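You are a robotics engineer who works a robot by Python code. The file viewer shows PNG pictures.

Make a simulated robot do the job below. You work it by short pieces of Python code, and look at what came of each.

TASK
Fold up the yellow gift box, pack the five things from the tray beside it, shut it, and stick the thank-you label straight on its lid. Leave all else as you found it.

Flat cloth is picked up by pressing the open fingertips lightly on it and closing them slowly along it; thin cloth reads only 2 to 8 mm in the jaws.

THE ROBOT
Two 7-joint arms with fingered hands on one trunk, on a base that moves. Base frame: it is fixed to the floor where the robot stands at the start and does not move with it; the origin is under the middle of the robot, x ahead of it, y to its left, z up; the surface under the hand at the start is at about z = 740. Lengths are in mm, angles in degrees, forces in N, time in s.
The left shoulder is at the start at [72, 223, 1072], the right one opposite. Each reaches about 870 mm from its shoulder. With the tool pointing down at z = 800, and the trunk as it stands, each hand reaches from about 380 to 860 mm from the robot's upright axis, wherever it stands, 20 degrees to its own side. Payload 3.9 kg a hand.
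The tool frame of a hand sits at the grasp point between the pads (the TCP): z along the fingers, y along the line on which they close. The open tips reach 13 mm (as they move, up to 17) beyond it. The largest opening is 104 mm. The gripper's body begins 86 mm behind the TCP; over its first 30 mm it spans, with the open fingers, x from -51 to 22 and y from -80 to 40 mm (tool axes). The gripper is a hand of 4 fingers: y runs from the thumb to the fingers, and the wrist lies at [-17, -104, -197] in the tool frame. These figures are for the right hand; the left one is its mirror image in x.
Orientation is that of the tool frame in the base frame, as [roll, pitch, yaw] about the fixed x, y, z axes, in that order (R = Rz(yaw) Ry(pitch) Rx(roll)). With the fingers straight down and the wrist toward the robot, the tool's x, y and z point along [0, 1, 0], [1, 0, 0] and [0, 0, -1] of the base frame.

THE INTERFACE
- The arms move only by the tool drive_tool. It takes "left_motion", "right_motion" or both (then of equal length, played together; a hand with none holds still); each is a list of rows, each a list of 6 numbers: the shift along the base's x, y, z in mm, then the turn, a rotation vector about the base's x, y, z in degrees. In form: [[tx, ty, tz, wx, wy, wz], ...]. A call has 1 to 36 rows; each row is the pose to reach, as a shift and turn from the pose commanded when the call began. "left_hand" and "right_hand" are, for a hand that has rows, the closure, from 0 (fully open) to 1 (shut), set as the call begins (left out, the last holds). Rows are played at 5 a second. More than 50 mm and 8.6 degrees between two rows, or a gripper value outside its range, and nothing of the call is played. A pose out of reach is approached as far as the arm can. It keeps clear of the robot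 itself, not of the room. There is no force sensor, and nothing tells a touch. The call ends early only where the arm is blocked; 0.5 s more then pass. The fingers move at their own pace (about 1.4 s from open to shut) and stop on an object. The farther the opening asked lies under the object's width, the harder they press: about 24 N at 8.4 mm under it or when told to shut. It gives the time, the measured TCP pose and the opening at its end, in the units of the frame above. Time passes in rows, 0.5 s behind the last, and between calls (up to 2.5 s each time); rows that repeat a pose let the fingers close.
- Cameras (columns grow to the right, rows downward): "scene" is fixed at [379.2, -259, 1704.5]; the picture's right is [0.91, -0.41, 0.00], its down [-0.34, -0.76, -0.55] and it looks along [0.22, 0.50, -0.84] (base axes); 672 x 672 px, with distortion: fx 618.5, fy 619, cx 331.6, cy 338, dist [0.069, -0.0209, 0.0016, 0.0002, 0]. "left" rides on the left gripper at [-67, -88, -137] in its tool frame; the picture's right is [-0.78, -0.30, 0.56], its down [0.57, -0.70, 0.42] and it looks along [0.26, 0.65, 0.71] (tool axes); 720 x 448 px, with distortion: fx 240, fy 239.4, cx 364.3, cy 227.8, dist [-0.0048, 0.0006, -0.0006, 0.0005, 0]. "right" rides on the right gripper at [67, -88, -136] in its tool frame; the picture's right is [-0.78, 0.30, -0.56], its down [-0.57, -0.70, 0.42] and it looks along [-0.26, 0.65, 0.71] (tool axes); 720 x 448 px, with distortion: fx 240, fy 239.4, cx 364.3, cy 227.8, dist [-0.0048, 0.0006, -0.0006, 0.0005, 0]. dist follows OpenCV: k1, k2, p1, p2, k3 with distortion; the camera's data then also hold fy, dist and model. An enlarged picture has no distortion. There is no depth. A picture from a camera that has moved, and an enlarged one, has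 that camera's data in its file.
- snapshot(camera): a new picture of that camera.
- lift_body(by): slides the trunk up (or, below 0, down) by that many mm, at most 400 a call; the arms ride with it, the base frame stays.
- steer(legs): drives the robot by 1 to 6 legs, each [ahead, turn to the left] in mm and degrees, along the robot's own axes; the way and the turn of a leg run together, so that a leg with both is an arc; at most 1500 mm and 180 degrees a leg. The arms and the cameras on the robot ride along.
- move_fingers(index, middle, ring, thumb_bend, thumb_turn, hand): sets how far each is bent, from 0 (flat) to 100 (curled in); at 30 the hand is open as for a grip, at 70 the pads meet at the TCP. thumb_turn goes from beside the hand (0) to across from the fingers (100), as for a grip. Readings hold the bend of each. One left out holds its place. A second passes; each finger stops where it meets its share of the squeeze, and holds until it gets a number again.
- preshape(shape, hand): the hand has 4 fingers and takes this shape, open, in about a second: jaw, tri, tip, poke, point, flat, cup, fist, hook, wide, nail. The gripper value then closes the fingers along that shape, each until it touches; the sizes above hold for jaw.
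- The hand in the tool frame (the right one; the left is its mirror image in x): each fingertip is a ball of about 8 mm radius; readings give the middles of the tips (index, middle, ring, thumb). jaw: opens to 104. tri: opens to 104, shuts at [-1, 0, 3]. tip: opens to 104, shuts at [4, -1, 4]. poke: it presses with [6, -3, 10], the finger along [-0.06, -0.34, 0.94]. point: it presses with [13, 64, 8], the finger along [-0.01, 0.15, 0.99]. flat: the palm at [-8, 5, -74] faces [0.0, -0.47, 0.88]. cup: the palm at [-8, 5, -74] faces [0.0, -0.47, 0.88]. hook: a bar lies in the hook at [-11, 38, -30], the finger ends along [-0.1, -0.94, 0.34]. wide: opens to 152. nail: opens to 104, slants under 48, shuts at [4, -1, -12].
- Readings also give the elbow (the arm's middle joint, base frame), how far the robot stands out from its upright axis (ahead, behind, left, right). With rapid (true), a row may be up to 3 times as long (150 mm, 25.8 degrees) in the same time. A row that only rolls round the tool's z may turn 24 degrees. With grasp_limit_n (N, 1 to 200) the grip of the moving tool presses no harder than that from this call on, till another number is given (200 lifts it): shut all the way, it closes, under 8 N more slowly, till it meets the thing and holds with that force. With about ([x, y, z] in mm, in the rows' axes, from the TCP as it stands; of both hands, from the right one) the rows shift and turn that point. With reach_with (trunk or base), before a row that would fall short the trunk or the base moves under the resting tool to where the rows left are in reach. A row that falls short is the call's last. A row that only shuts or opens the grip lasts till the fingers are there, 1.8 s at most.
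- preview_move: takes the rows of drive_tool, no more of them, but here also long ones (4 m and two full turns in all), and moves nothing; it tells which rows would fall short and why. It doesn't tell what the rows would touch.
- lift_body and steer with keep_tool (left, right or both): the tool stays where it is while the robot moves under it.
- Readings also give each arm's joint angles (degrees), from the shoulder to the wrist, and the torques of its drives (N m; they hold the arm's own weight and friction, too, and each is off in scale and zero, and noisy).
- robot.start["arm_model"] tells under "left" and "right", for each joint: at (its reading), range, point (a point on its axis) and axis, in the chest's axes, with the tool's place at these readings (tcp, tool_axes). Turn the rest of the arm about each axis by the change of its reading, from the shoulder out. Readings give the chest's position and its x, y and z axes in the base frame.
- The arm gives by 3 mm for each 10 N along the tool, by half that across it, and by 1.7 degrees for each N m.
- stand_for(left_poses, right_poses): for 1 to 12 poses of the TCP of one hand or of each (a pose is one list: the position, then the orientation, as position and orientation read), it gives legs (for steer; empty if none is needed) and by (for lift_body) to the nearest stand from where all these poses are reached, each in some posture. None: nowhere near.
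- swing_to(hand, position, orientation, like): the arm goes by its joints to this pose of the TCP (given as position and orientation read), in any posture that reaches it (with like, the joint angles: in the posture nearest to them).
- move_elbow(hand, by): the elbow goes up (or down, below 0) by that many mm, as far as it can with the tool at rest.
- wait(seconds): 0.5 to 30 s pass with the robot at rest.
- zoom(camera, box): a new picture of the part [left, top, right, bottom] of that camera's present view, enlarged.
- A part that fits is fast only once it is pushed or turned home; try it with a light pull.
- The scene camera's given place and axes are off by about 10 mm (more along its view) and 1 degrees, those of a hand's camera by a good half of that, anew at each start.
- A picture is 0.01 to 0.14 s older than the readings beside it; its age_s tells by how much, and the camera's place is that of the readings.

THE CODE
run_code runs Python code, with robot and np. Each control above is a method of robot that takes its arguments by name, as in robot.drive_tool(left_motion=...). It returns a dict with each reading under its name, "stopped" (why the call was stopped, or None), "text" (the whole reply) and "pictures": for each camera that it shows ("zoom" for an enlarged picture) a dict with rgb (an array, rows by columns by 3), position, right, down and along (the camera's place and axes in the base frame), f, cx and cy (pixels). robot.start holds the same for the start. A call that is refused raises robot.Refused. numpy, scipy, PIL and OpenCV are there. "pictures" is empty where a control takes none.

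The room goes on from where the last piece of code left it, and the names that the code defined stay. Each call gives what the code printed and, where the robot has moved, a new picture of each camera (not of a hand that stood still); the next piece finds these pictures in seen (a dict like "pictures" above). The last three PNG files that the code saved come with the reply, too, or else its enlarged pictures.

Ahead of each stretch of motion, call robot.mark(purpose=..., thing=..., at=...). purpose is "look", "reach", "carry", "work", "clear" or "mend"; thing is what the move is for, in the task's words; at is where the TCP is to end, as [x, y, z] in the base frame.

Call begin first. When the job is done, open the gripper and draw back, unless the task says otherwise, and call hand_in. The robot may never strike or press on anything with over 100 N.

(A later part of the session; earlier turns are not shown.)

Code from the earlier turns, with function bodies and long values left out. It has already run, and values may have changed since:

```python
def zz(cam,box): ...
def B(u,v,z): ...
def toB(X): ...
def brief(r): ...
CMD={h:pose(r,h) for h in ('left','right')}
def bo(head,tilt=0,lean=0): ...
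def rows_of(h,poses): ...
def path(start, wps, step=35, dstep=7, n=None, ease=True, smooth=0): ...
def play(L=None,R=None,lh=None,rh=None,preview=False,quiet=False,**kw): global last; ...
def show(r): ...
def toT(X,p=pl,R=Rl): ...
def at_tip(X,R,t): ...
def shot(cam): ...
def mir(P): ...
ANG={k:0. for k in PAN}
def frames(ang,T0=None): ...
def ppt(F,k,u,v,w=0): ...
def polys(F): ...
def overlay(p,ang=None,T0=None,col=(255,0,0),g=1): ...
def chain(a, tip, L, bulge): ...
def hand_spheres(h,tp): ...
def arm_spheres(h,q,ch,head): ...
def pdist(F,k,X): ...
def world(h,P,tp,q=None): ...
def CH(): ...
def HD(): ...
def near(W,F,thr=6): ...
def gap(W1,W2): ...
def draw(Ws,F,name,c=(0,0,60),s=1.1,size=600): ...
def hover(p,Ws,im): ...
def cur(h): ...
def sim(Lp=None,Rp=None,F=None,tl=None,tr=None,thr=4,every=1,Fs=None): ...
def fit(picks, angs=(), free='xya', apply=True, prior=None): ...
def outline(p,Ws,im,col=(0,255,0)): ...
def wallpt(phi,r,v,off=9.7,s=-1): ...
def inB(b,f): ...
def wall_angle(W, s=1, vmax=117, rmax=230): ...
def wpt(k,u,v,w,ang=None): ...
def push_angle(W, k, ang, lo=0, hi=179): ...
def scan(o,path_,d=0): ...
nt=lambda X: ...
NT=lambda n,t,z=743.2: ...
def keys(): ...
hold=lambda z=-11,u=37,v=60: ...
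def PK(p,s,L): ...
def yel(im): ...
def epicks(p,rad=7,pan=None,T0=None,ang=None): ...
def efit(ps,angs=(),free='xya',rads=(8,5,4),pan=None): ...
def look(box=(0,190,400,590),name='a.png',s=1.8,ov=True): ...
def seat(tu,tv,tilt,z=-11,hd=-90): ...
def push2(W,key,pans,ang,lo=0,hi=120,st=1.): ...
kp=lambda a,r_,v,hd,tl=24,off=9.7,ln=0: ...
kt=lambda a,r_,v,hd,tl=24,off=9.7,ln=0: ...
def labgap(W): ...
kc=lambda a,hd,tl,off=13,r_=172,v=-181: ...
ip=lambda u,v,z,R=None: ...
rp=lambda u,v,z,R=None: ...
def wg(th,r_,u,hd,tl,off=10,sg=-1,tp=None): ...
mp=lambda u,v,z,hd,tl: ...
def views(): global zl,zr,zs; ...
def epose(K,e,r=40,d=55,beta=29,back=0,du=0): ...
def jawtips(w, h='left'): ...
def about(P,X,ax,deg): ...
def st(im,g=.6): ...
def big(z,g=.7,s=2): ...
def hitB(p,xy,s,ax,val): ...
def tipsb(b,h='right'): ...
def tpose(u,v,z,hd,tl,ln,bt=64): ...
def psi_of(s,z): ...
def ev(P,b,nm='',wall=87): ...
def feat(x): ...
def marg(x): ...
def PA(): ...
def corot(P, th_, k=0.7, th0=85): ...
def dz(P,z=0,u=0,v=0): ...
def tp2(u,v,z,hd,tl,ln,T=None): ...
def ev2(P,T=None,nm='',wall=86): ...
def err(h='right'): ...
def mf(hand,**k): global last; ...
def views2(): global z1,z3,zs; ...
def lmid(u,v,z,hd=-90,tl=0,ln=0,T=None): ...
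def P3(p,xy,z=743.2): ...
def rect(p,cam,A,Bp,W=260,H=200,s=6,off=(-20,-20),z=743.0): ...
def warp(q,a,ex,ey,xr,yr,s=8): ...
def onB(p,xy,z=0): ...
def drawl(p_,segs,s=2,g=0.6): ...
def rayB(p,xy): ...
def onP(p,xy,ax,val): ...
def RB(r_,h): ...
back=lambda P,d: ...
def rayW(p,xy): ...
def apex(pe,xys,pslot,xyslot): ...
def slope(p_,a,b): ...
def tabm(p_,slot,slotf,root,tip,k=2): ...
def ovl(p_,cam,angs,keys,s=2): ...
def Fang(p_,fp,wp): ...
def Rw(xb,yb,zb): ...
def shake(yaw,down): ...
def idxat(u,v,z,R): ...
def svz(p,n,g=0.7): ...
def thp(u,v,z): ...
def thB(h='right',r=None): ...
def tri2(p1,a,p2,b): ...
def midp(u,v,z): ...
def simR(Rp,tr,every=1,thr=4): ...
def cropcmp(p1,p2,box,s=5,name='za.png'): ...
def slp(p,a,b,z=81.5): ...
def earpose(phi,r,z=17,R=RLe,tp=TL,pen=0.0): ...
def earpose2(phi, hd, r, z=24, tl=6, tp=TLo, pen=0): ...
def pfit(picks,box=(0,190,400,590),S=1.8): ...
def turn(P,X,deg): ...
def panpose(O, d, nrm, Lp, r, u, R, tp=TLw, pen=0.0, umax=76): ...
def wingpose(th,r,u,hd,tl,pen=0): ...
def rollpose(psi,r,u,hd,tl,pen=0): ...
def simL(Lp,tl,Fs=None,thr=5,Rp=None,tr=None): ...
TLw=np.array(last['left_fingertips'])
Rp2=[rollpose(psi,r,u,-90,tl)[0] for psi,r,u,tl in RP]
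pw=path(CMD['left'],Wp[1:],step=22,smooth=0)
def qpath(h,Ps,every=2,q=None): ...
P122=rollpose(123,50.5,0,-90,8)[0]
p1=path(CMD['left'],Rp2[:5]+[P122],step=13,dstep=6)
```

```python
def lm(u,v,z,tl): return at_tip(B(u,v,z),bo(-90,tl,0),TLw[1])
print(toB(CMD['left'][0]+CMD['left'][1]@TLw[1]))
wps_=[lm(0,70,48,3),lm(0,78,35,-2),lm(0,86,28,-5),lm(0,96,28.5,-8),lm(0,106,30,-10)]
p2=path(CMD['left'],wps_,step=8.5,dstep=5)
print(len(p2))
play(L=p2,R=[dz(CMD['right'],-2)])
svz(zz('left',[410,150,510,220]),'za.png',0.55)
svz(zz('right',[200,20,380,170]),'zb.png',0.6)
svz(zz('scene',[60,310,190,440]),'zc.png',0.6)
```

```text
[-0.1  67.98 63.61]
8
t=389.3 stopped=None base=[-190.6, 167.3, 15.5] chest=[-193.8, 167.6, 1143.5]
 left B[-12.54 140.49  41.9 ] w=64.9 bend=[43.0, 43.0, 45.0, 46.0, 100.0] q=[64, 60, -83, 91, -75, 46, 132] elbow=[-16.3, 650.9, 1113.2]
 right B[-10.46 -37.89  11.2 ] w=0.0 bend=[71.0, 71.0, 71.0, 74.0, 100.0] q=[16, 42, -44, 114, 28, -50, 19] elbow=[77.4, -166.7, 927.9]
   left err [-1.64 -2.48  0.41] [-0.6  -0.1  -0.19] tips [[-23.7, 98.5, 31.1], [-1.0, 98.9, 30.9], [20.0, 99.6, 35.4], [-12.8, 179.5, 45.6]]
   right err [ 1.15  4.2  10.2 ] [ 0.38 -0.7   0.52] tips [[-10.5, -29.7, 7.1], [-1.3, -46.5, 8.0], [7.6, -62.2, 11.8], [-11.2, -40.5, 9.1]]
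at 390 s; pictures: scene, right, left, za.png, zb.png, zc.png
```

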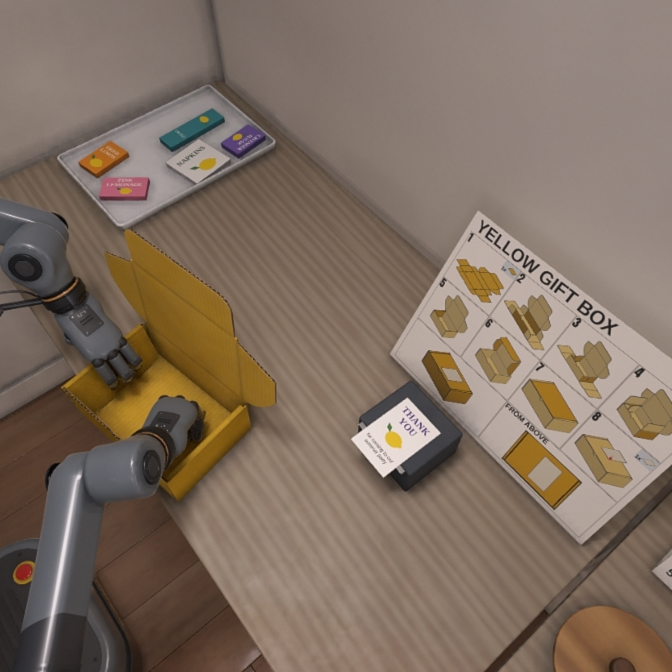

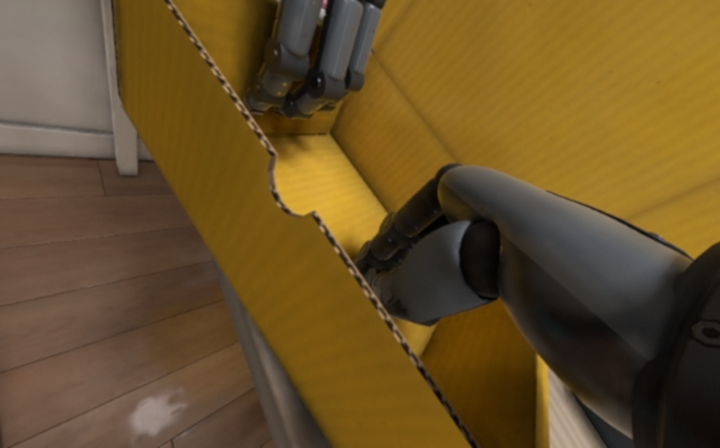

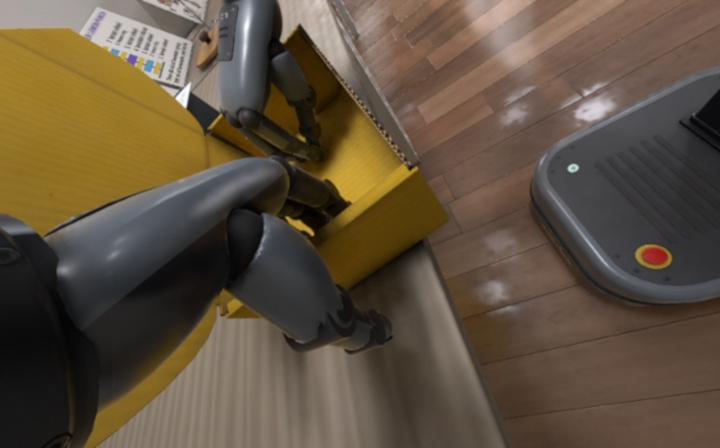

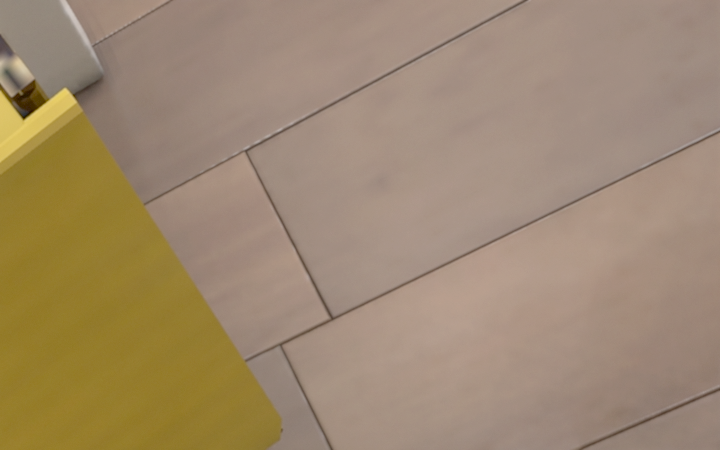

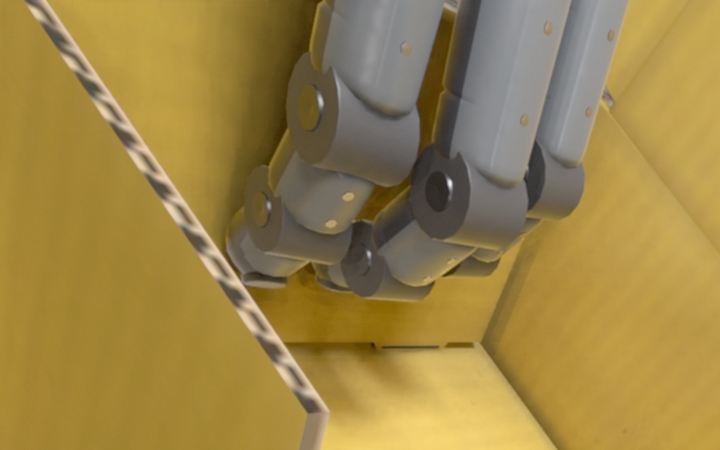

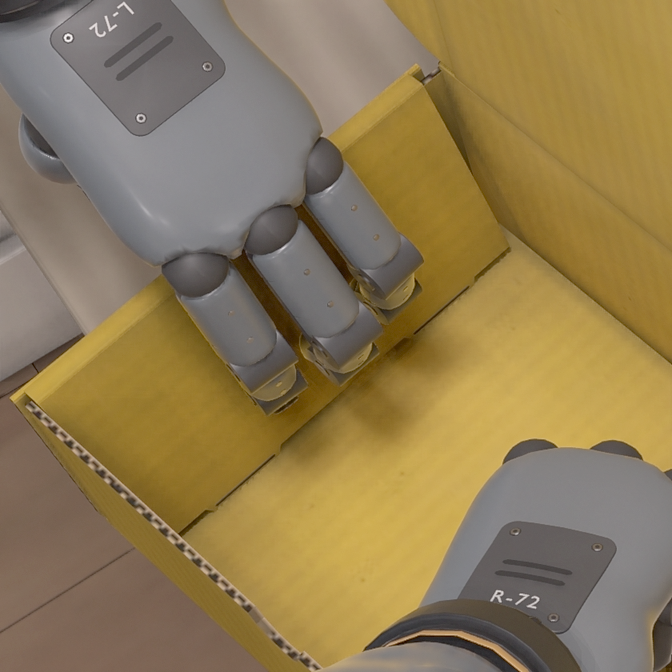

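```python
Lq=CMD['left']
play(L=[dz(Lq,2,0,0),dz(Lq,4,0,0.5),dz(Lq,5.5,0,2),dz(Lq,6,0,3.5)])
svz(zz('left',[380,140,450,190]),'za.png',0.55)
svz(zz('right',[250,90,360,160]),'zb.png',0.6)
svz(zz('scene',[60,310,190,440]),'zc.png',0.6)
```

```text
t=391.2 stopped=None base=[-190.6, 167.3, 15.5] chest=[-193.6, 168.0, 1143.5]
 left B[-12.3  144.12  46.2 ] w=60.1 bend=[47.0, 47.0, 47.0, 47.0, 100.0] q=[64, 61, -83, 92, -75, 47, 133] elbow=[-16.7, 646.7, 1115.2]
 right B[-10.21 -38.55  11.2 ] w=0.0 bend=[71.0, 71.0, 71.0, 74.0, 100.0] q=[16, 42, -44, 114, 28, -50, 19] elbow=[73.0, -167.0, 929.4]
   left err [-1.4  -2.35 -1.29] [-0.3  -0.    0.01] tips [[-22.3, 108.2, 35.7], [-0.8, 107.7, 35.5], [20.9, 106.0, 40.2], [-12.7, 183.1, 50.1]]
   right err [ 1.39  3.54 10.2 ] [ 0.43 -0.79  0.52] tips [[-10.3, -30.4, 7.1], [-1.1, -47.2, 8.0], [7.9, -62.8, 11.8], [-11.0, -41.2, 9.0]]
at 391 s; pictures: scene, left, za.png, zb.png, zc.png
```

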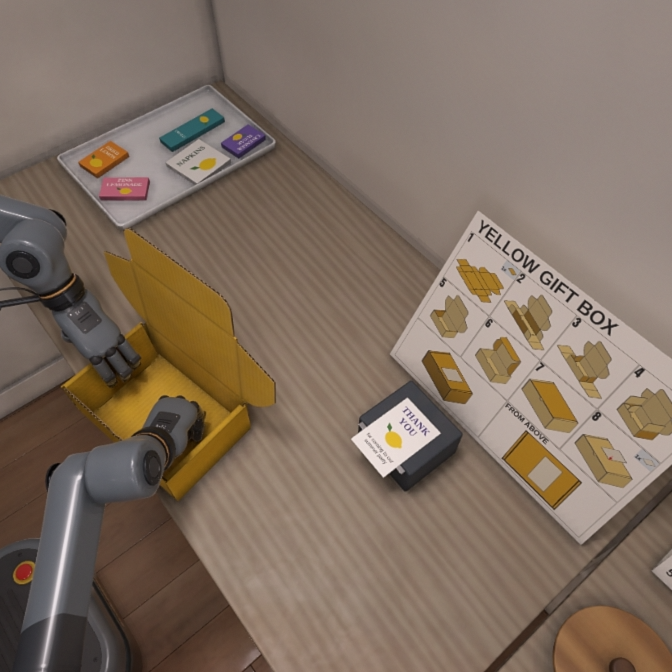

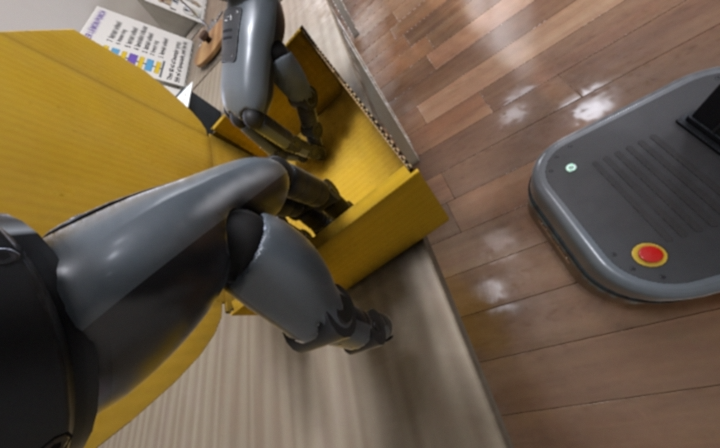

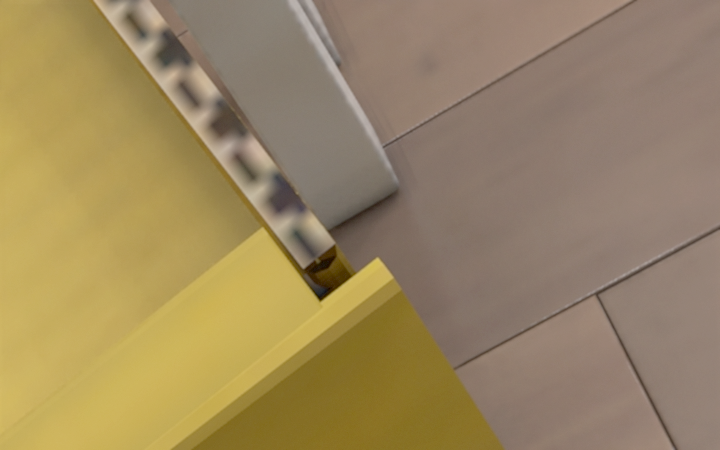

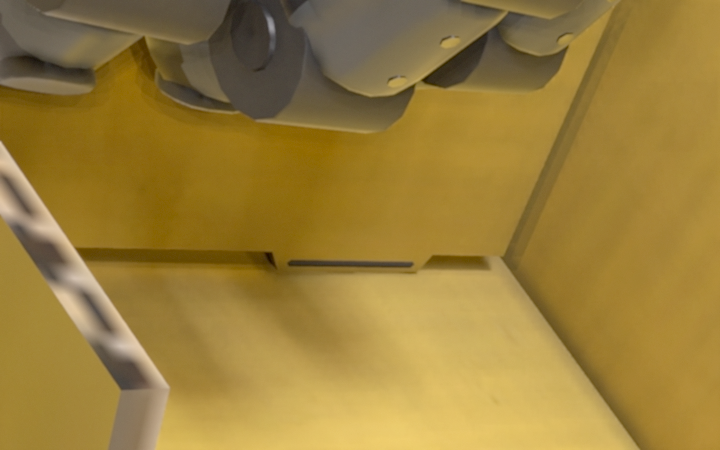

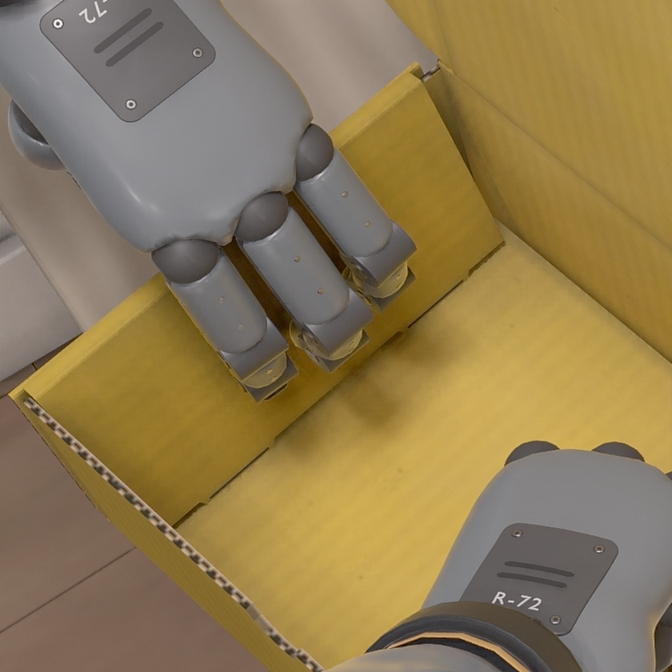

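```python
Lq=CMD['left']
play(L=[dz(Lq,0,0,2),dz(Lq,0,0,4),dz(Lq,0,0,5.5)])
svz(zz('left',[380,140,450,190]),'za.png',0.55)
svz(zz('right',[275,112,345,156]),'zb.png',0.6)
svz(zz('scene',[85,345,165,425]),'zc.png',0.6)
```

```text
t=392.1 stopped=None base=[-190.6, 167.3, 15.5] chest=[-193.7, 167.7, 1143.5]
 left B[-11.41 151.08  47.8 ] w=61.4 bend=[46.0, 46.0, 46.0, 47.0, 100.0] q=[64, 62, -83, 92, -75, 47, 132] elbow=[-21.0, 652.7, 1115.6]
 right B[-10.27 -38.2   11.2 ] w=0.0 bend=[71.0, 71.0, 71.0, 74.0, 100.0] q=[16, 42, -44, 114, 28, -50, 19] elbow=[73.0, -167.0, 929.4]
   left err [-0.51 -0.88  0.31] [-0.4  -0.    0.11] tips [[-21.3, 113.8, 37.5], [-0.2, 112.8, 37.5], [22.3, 112.2, 42.0], [-11.9, 190.1, 51.7]]
   right err [ 1.34  3.89 10.2 ] [ 0.43 -0.79  0.52] tips [[-10.3, -30.0, 7.1], [-1.1, -46.8, 8.0], [7.8, -62.5, 11.8], [-11.1, -40.8, 9.0]]
at 392 s; pictures: scene, left, za.png, zb.png, zc.png
```

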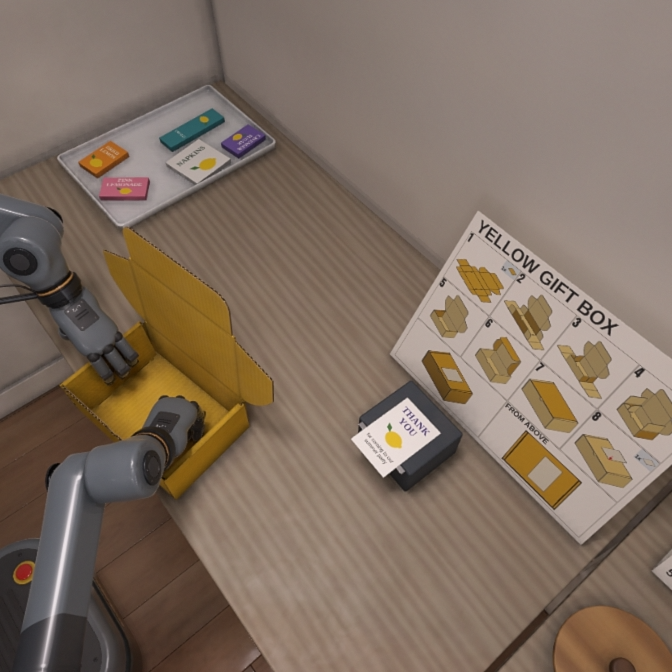

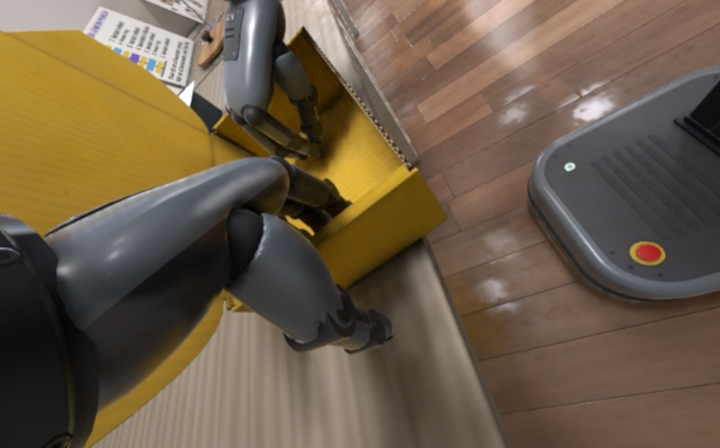

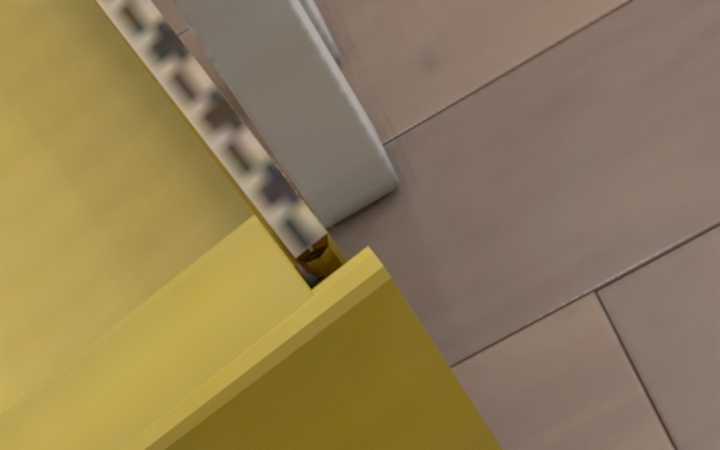

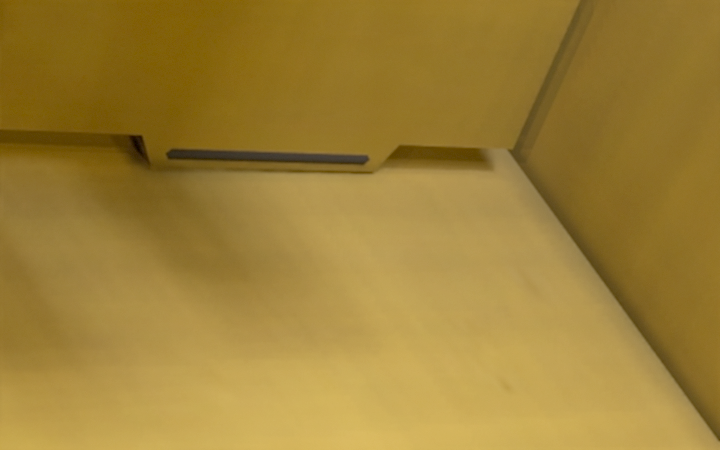

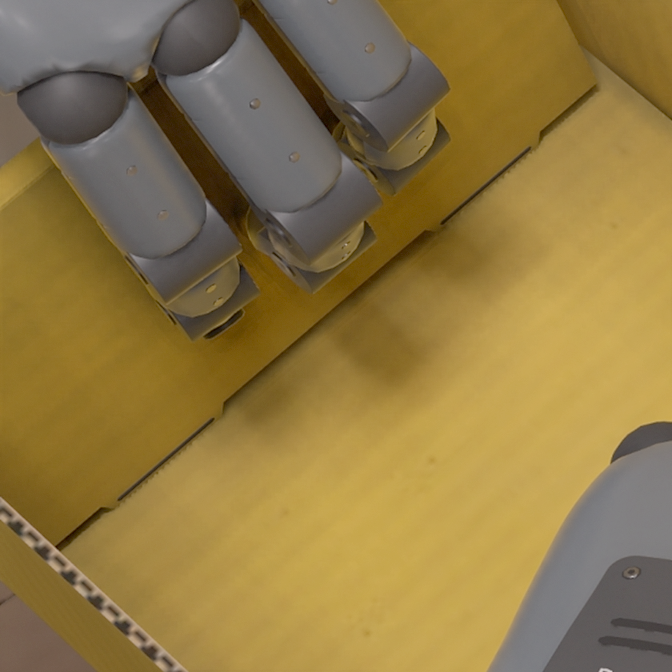

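```python
Lq=CMD['left']; print(toB(Lq[0]))
Lp_=(B(-11,126,40),bo(-90,-4,0))
robot.mark(purpose='work',thing='left double wall of the gift box: pinch the flap shut over its slots',at=[float(x) for x in Lp_[0]])
play(L=path(Lq,[Lp_],n=6,ease=False),lh=1.0,quiet=True)
play(L=[Lp_],lh=1.0)
svz(zz('left',[400,130,500,200]),'za.png',0.55)
svz(zz('right',[275,112,345,156]),'zb.png',0.6)
svz(zz('scene',[85,345,165,425]),'zc.png',0.6)
```

```text
[-10.9  151.97  47.49]
t=394.5 stopped=None base=[-190.6, 167.3, 15.5] chest=[-196.0, 168.8, 1142.4]
 left B[-10.77 126.14  39.4 ] w=51.5 bend=[42.0, 46.0, 47.0, 52.0, 100.0] q=[60, 60, -80, 91, -72, 43, 127] elbow=[-19.0, 652.5, 1096.5]
 right B[-10.22 -38.33  11.2 ] w=0.0 bend=[71.0, 71.0, 71.0, 74.0, 100.0] q=[16, 42, -44, 114, 28, -50, 19] elbow=[73.0, -167.0, 929.4]
   left err [ 0.23  0.14 -0.6 ] [-0.3  -0.2   0.01] tips [[-21.4, 82.8, 32.7], [0.4, 87.0, 33.1], [21.6, 88.8, 36.6], [-11.9, 149.0, 37.8]]
   right err [ 1.39  3.76 10.2 ] [ 0.25 -0.66  0.42] tips [[-10.3, -30.1, 7.1], [-1.1, -47.0, 8.0], [7.8, -62.6, 11.8], [-11.0, -40.9, 9.1]]
at 395 s; pictures: scene, left, za.png, zb.png, zc.png
```

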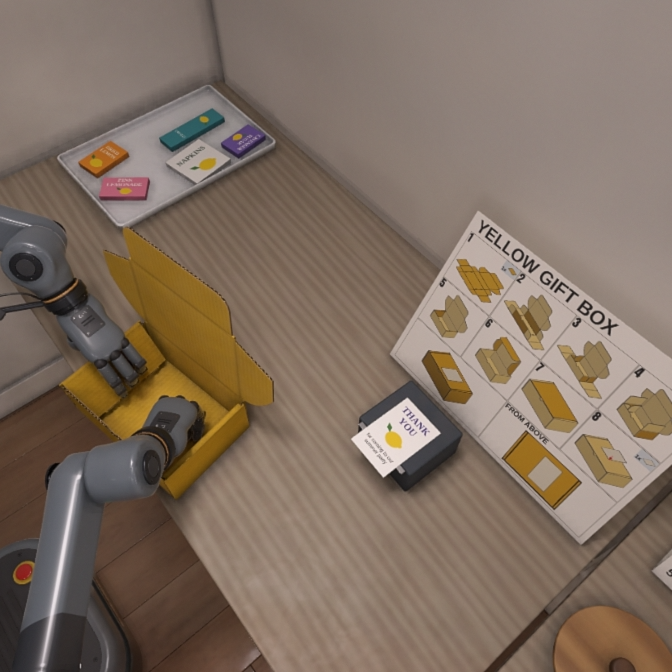

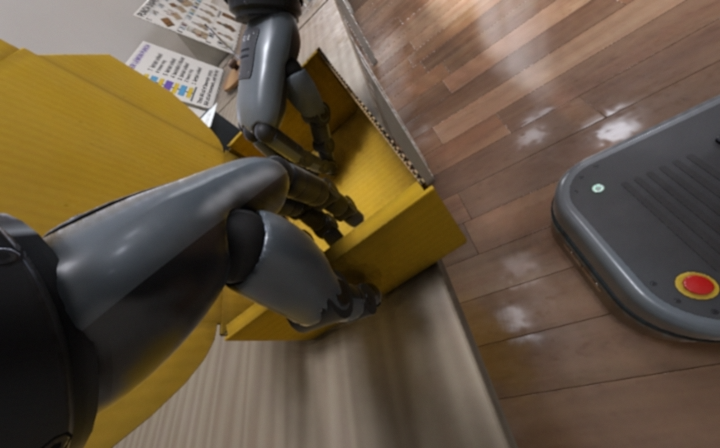

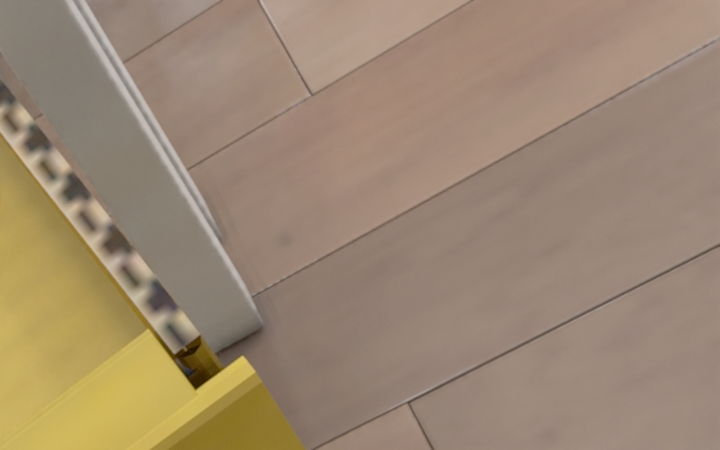

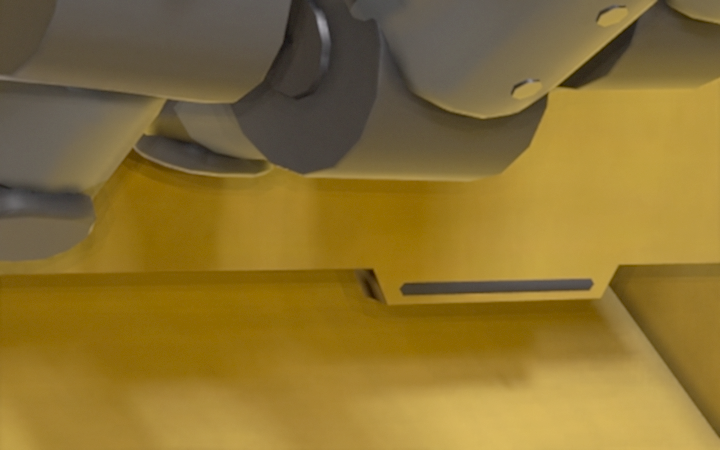

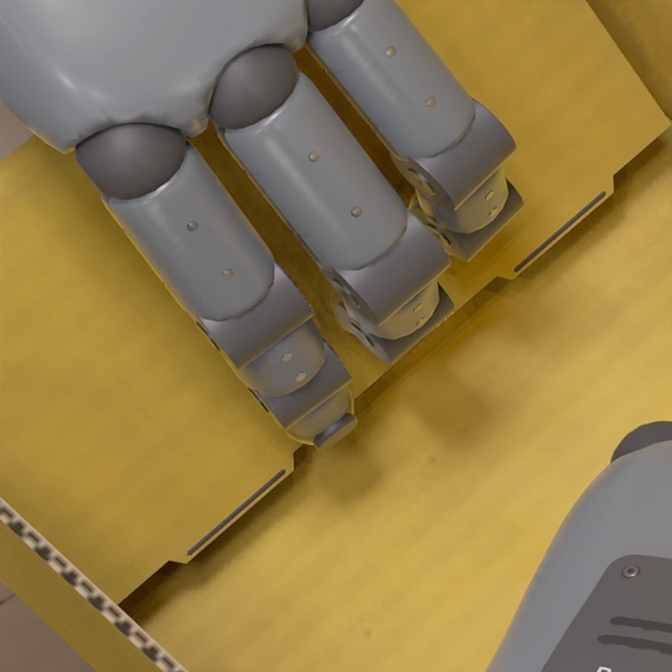

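```python
Lq=CMD['left']
play(L=[dz(Lq,0,0,4),dz(Lq,0.5,0,9),dz(Lq,1.5,0,12)],quiet=True)
play(L=[CMD['left']],lh=1.0)
svz(zz('right',[275,112,345,156]),'zb.png',0.6)
svz(zz('scene',[85,345,165,425]),'zc.png',0.6)
```

```text
t=397.0 stopped=None base=[-190.6, 167.3, 15.5] chest=[-195.9, 168.7, 1142.4]
 left B[-11.41 138.87  41.7 ] w=51.1 bend=[40.0, 46.0, 47.0, 62.0, 100.0] q=[60, 61, -80, 92, -71, 43, 126] elbow=[-28.4, 652.9, 1100.7]
 right B[-10.22 -38.33  11.2 ] w=0.0 bend=[71.0, 71.0, 71.0, 74.0, 100.0] q=[16, 42, -44, 114, 28, -50, 19] elbow=[73.0, -167.0, 929.4]
   left err [-0.41  0.87  0.2 ] [-0.3  -0.1  -0.09] tips [[-22.1, 93.0, 34.0], [-0.4, 99.7, 35.4], [20.9, 101.4, 38.8], [-11.8, 154.8, 40.8]]
   right err [ 1.39  3.76 10.2 ] [ 0.25 -0.66  0.42] tips [[-10.3, -30.1, 7.1], [-1.1, -47.0, 8.0], [7.8, -62.6, 11.8], [-11.0, -40.9, 9.1]]
at 398 s; pictures: scene, left, zb.png, zc.png
```

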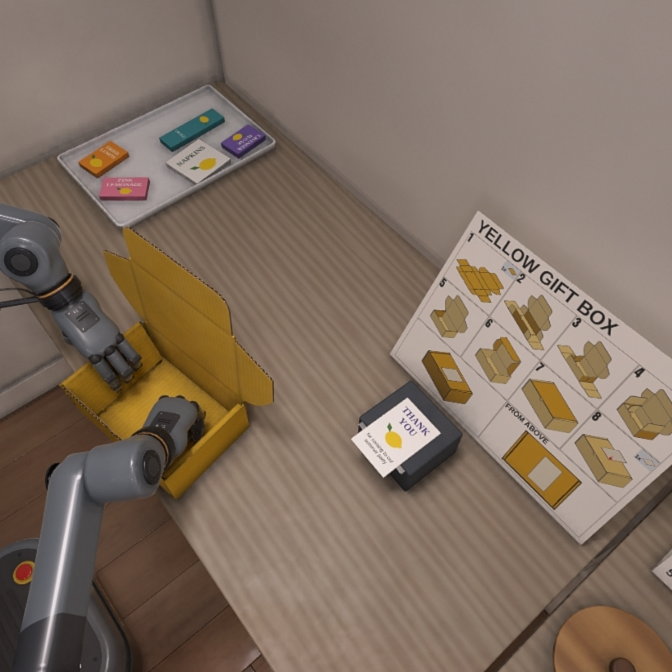

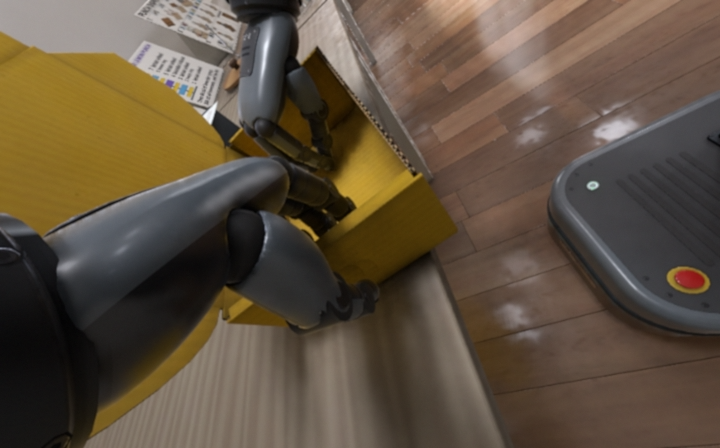

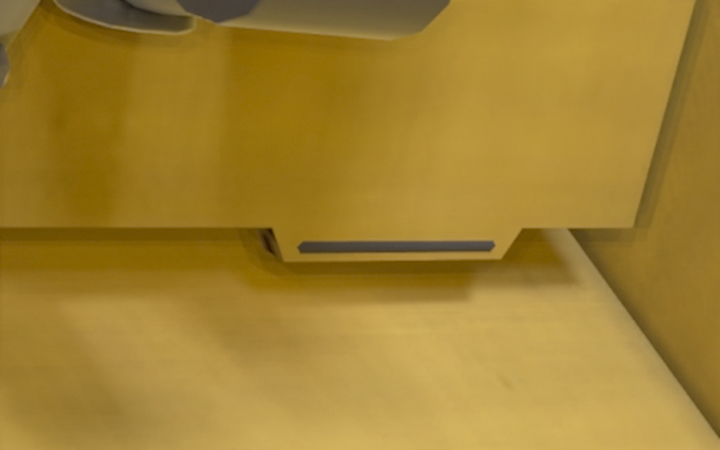

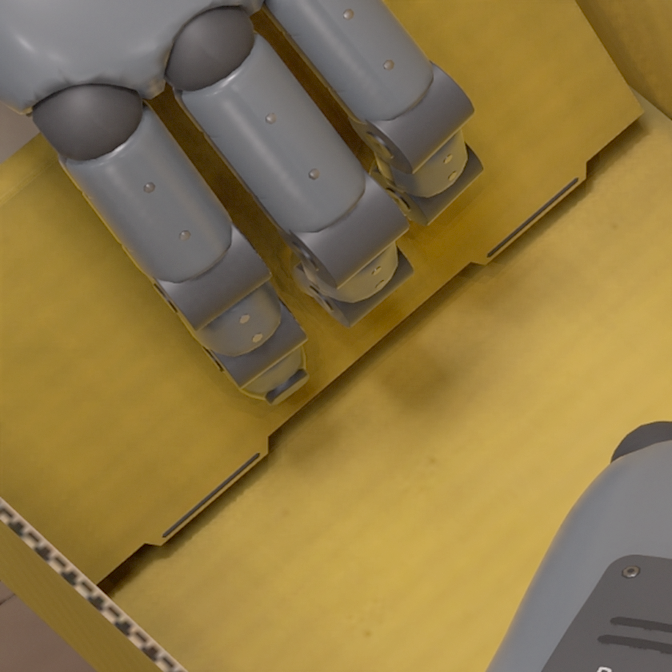

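```python
Lq=CMD['left']
Lp_=(B(-11,132,41),bo(-90,-8,0))
play(L=path(Lq,[Lp_],n=4)+[Lp_]*6)
svz(zz('right',[275,112,345,156]),'zb.png',0.6)
svz(zz('scene',[85,345,165,425]),'zc.png',0.6)
```

```text
t=401.6 stopped=None base=[-190.6, 167.3, 15.5] chest=[-196.0, 168.7, 1142.4]
 left B[-11.84 132.9   41.  ] w=50.3 bend=[40.0, 47.0, 47.0, 62.0, 100.0] q=[63, 59, -82, 90, -74, 45, 131] elbow=[-14.4, 644.1, 1102.6]
 right B[-10.22 -38.33  11.2 ] w=0.0 bend=[71.0, 71.0, 71.0, 74.0, 100.0] q=[16, 42, -44, 114, 28, -50, 19] elbow=[73.0, -167.0, 929.4]
   left err [-0.84  0.9   0.  ] [-0.3  -0.3  -0.09] tips [[-22.5, 87.7, 30.1], [-0.6, 97.0, 31.9], [20.5, 95.8, 35.6], [-12.2, 148.8, 41.2]]
   right err [ 1.39  3.76 10.2 ] [ 0.25 -0.66  0.42] tips [[-10.3, -30.1, 7.1], [-1.1, -47.0, 8.0], [7.8, -62.6, 11.8], [-11.0, -40.9, 9.1]]
at 402 s; pictures: scene, left, zb.png, zc.png
```

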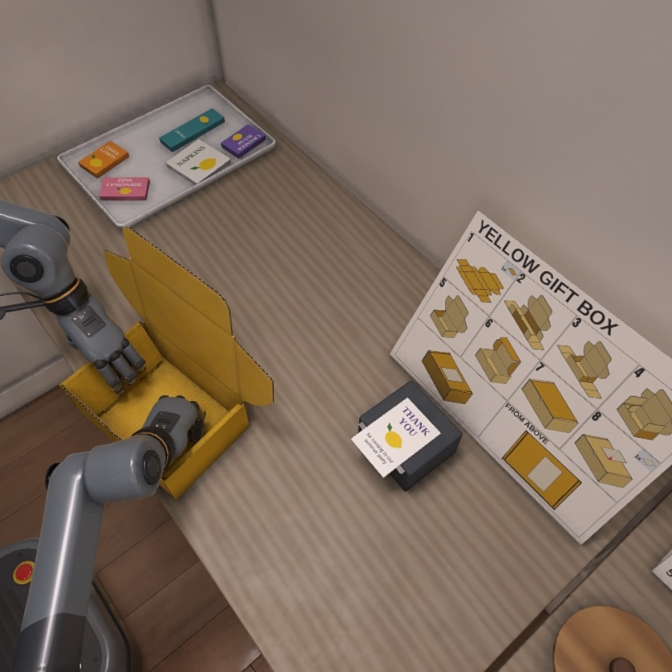

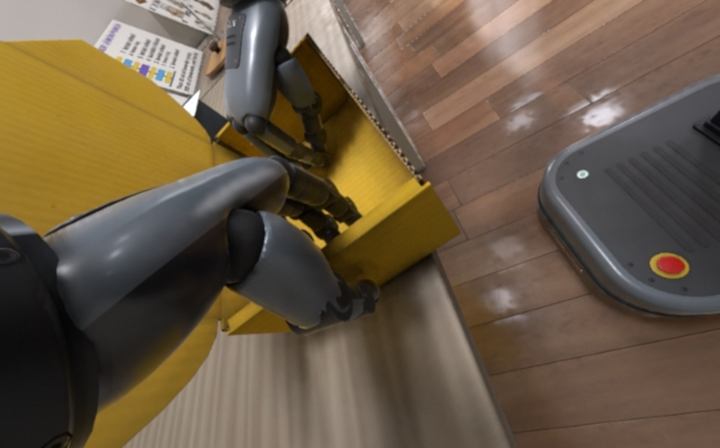

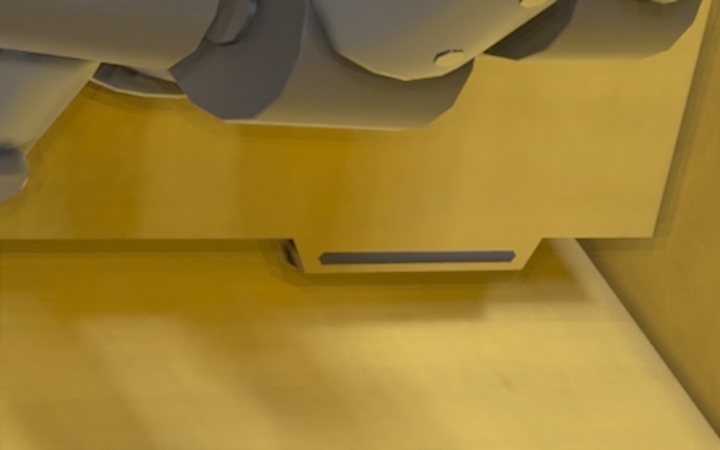

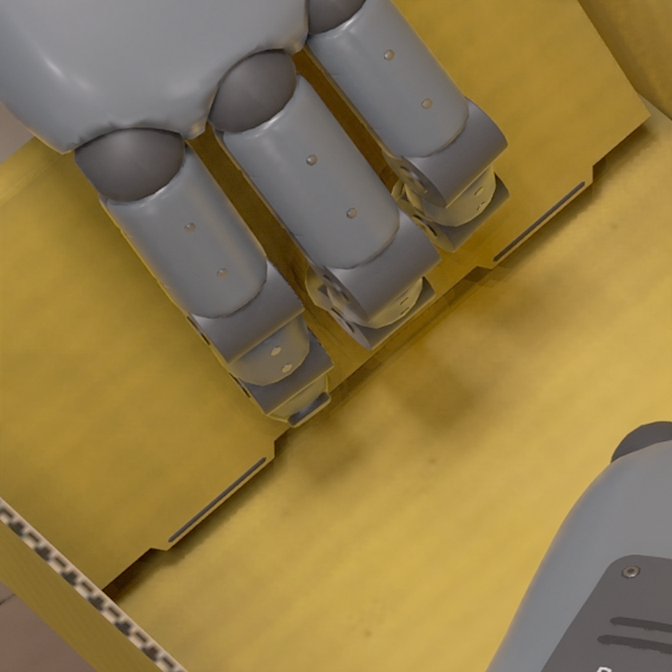

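```python
Lq=CMD['left']
Lp_=(B(-11,119,42),bo(-90,-8,0))
play(L=path(Lq,[Lp_],n=3)+[Lp_]*3,R=[dz(CMD['right'],4,0,2),dz(CMD['right'],7,0,3)],lh=1.0)
svz(zz('right',[275,112,345,156]),'zb.png',0.6)
svz(zz('scene',[85,345,165,425]),'zc.png',0.6)
```

```text
t=405.8 stopped=None base=[-190.6, 167.3, 15.5] chest=[-195.6, 169.1, 1142.7]
 left B[-11.14 121.02  40.2 ] w=46.7 bend=[45.0, 48.0, 48.0, 63.0, 100.0] q=[64, 57, -83, 90, -75, 45, 133] elbow=[-6.2, 642.4, 1105.2]
 right B[-11.5  -38.95  11.2 ] w=0.0 bend=[71.0, 71.0, 71.0, 74.0, 100.0] q=[16, 42, -44, 114, 28, -52, 19] elbow=[76.4, -166.9, 932.0]
   left err [-0.14  2.02 -1.8 ] [-0.2  -0.1  -0.29] tips [[-21.2, 82.7, 30.0], [-0.6, 86.5, 31.9], [21.5, 84.3, 35.9], [-11.5, 134.0, 41.3]]
   right err [0.11 0.14 3.2 ] [-0.22 -0.23  0.32] tips [[-12.1, -30.9, 7.8], [-2.4, -47.7, 8.0], [6.5, -63.3, 11.9], [-12.3, -41.6, 9.1]]
at 406 s; pictures: scene, left, zb.png, zc.png
```

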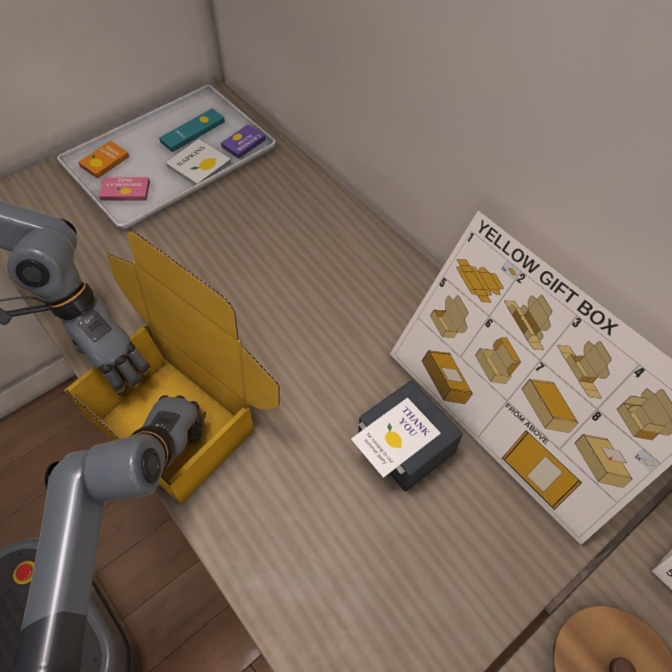

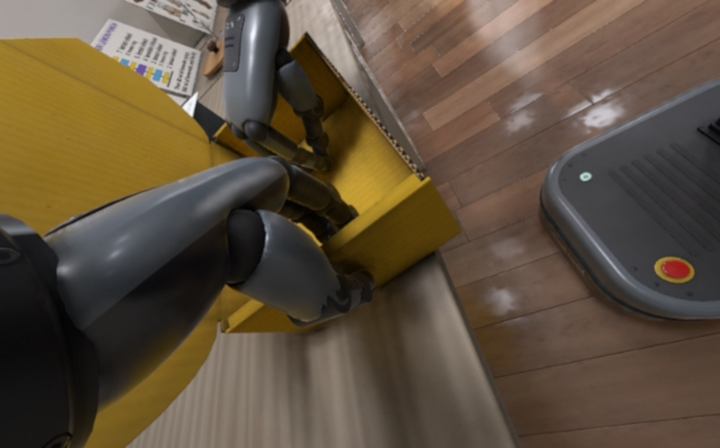

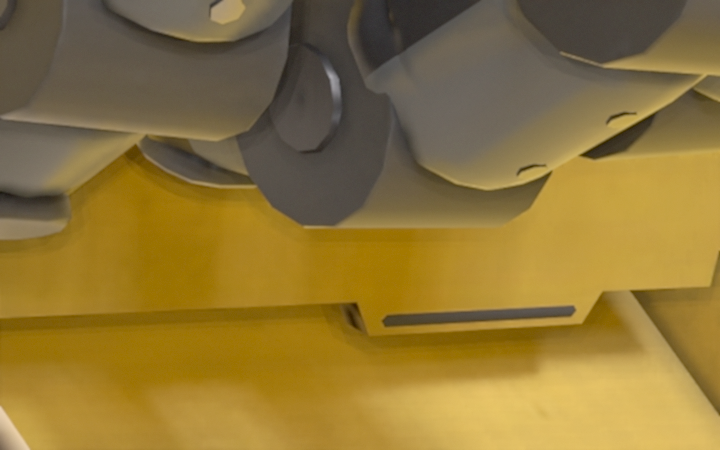

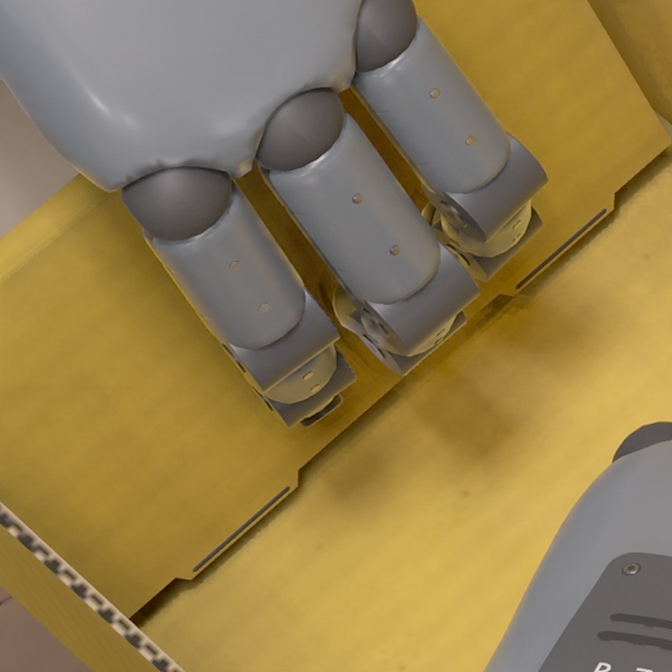

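```python
play(L=[CMD['left']],lh=1.0)
svz(zz('right',[275,112,345,156]),'zb.png',0.6)
svz(zz('scene',[85,345,165,425]),'zc.png',0.6)
```

```text
t=407.1 stopped=None base=[-190.6, 167.3, 15.5] chest=[-195.4, 169.0, 1142.7]
 left B[-10.51 120.96  40.9 ] w=21.1 bend=[58.0, 58.0, 57.0, 77.0, 100.0] q=[64, 57, -83, 90, -75, 45, 133] elbow=[-6.0, 637.8, 1102.4]
 right B[-11.31 -39.04  11.2 ] w=0.0 bend=[71.0, 71.0, 71.0, 74.0, 100.0] q=[16, 42, -44, 114, 28, -52, 19] elbow=[76.4, -166.9, 932.0]
   left err [ 0.49  1.96 -1.1 ] [-0.2  -0.1  -0.29] tips [[-19.1, 95.9, 35.2], [1.0, 97.5, 34.5], [21.1, 96.3, 38.0], [-11.5, 117.4, 41.8]]
   right err [0.29 0.05 3.2 ] [-0.22 -0.23  0.32] tips [[-11.9, -30.9, 7.8], [-2.2, -47.8, 8.0], [6.7, -63.4, 11.9], [-12.1, -41.7, 9.1]]
at 407 s; pictures: scene, left, zb.png, zc.png
```

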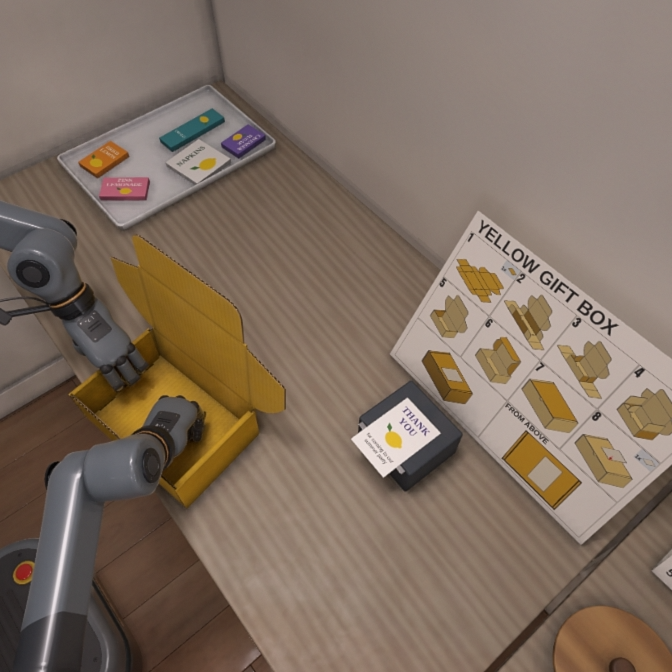

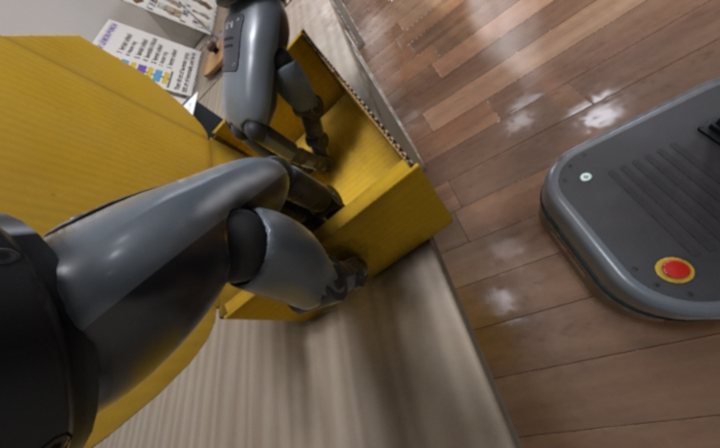

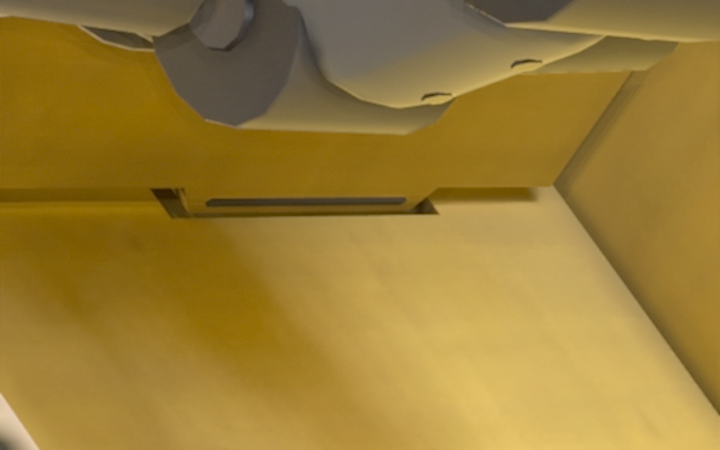

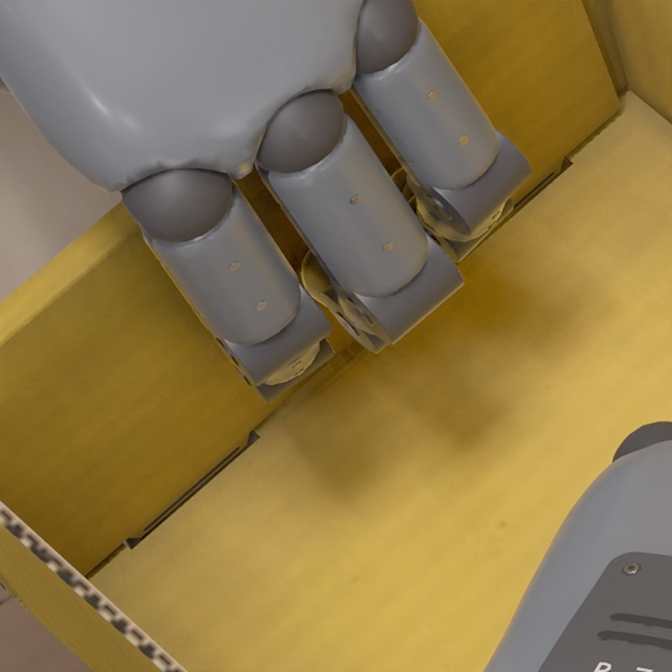

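```python
Lq=CMD['left']
robot.mark(purpose='work',thing='left double wall of the gift box: press its tabs into the slots',at=[float(x) for x in dz(Lq,-9)[0]])
play(L=[dz(Lq,-3),dz(Lq,-6),dz(Lq,-9.5)])
svz(zz('right',[275,112,345,156]),'zb.png',0.6)
svz(zz('scene',[85,345,165,425]),'zc.png',0.6)
svz(zz('left',[380,140,450,190]),'za.png',0.55)
```

```text
t=408.2 stopped=None base=[-190.6, 167.3, 15.5] chest=[-195.4, 168.5, 1142.3]
 left B[-11.32 119.68  38.9 ] w=14.6 bend=[59.0, 59.0, 59.0, 74.0, 100.0] q=[64, 57, -82, 89, -75, 45, 132] elbow=[-3.3, 640.8, 1103.0]
 right B[-12.06 -38.25  10.7 ] w=0.0 bend=[71.0, 71.0, 71.0, 74.0, 100.0] q=[16, 42, -44, 114, 28, -51, 19] elbow=[76.4, -166.9, 932.0]
   left err [-0.32  0.68  6.4 ] [-0.8  -0.3  -0.19] tips [[-20.6, 97.5, 32.9], [-0.9, 98.9, 32.0], [20.0, 97.7, 35.9], [-11.2, 117.7, 37.7]]
   right err [-0.45  0.83  2.7 ] [-0.26 -0.37  0.22] tips [[-12.2, -30.0, 7.6], [-2.8, -46.2, 7.4], [5.9, -62.6, 11.5], [-12.9, -40.9, 8.6]]
at 408 s; pictures: scene, left, zb.png, zc.png, za.png
```

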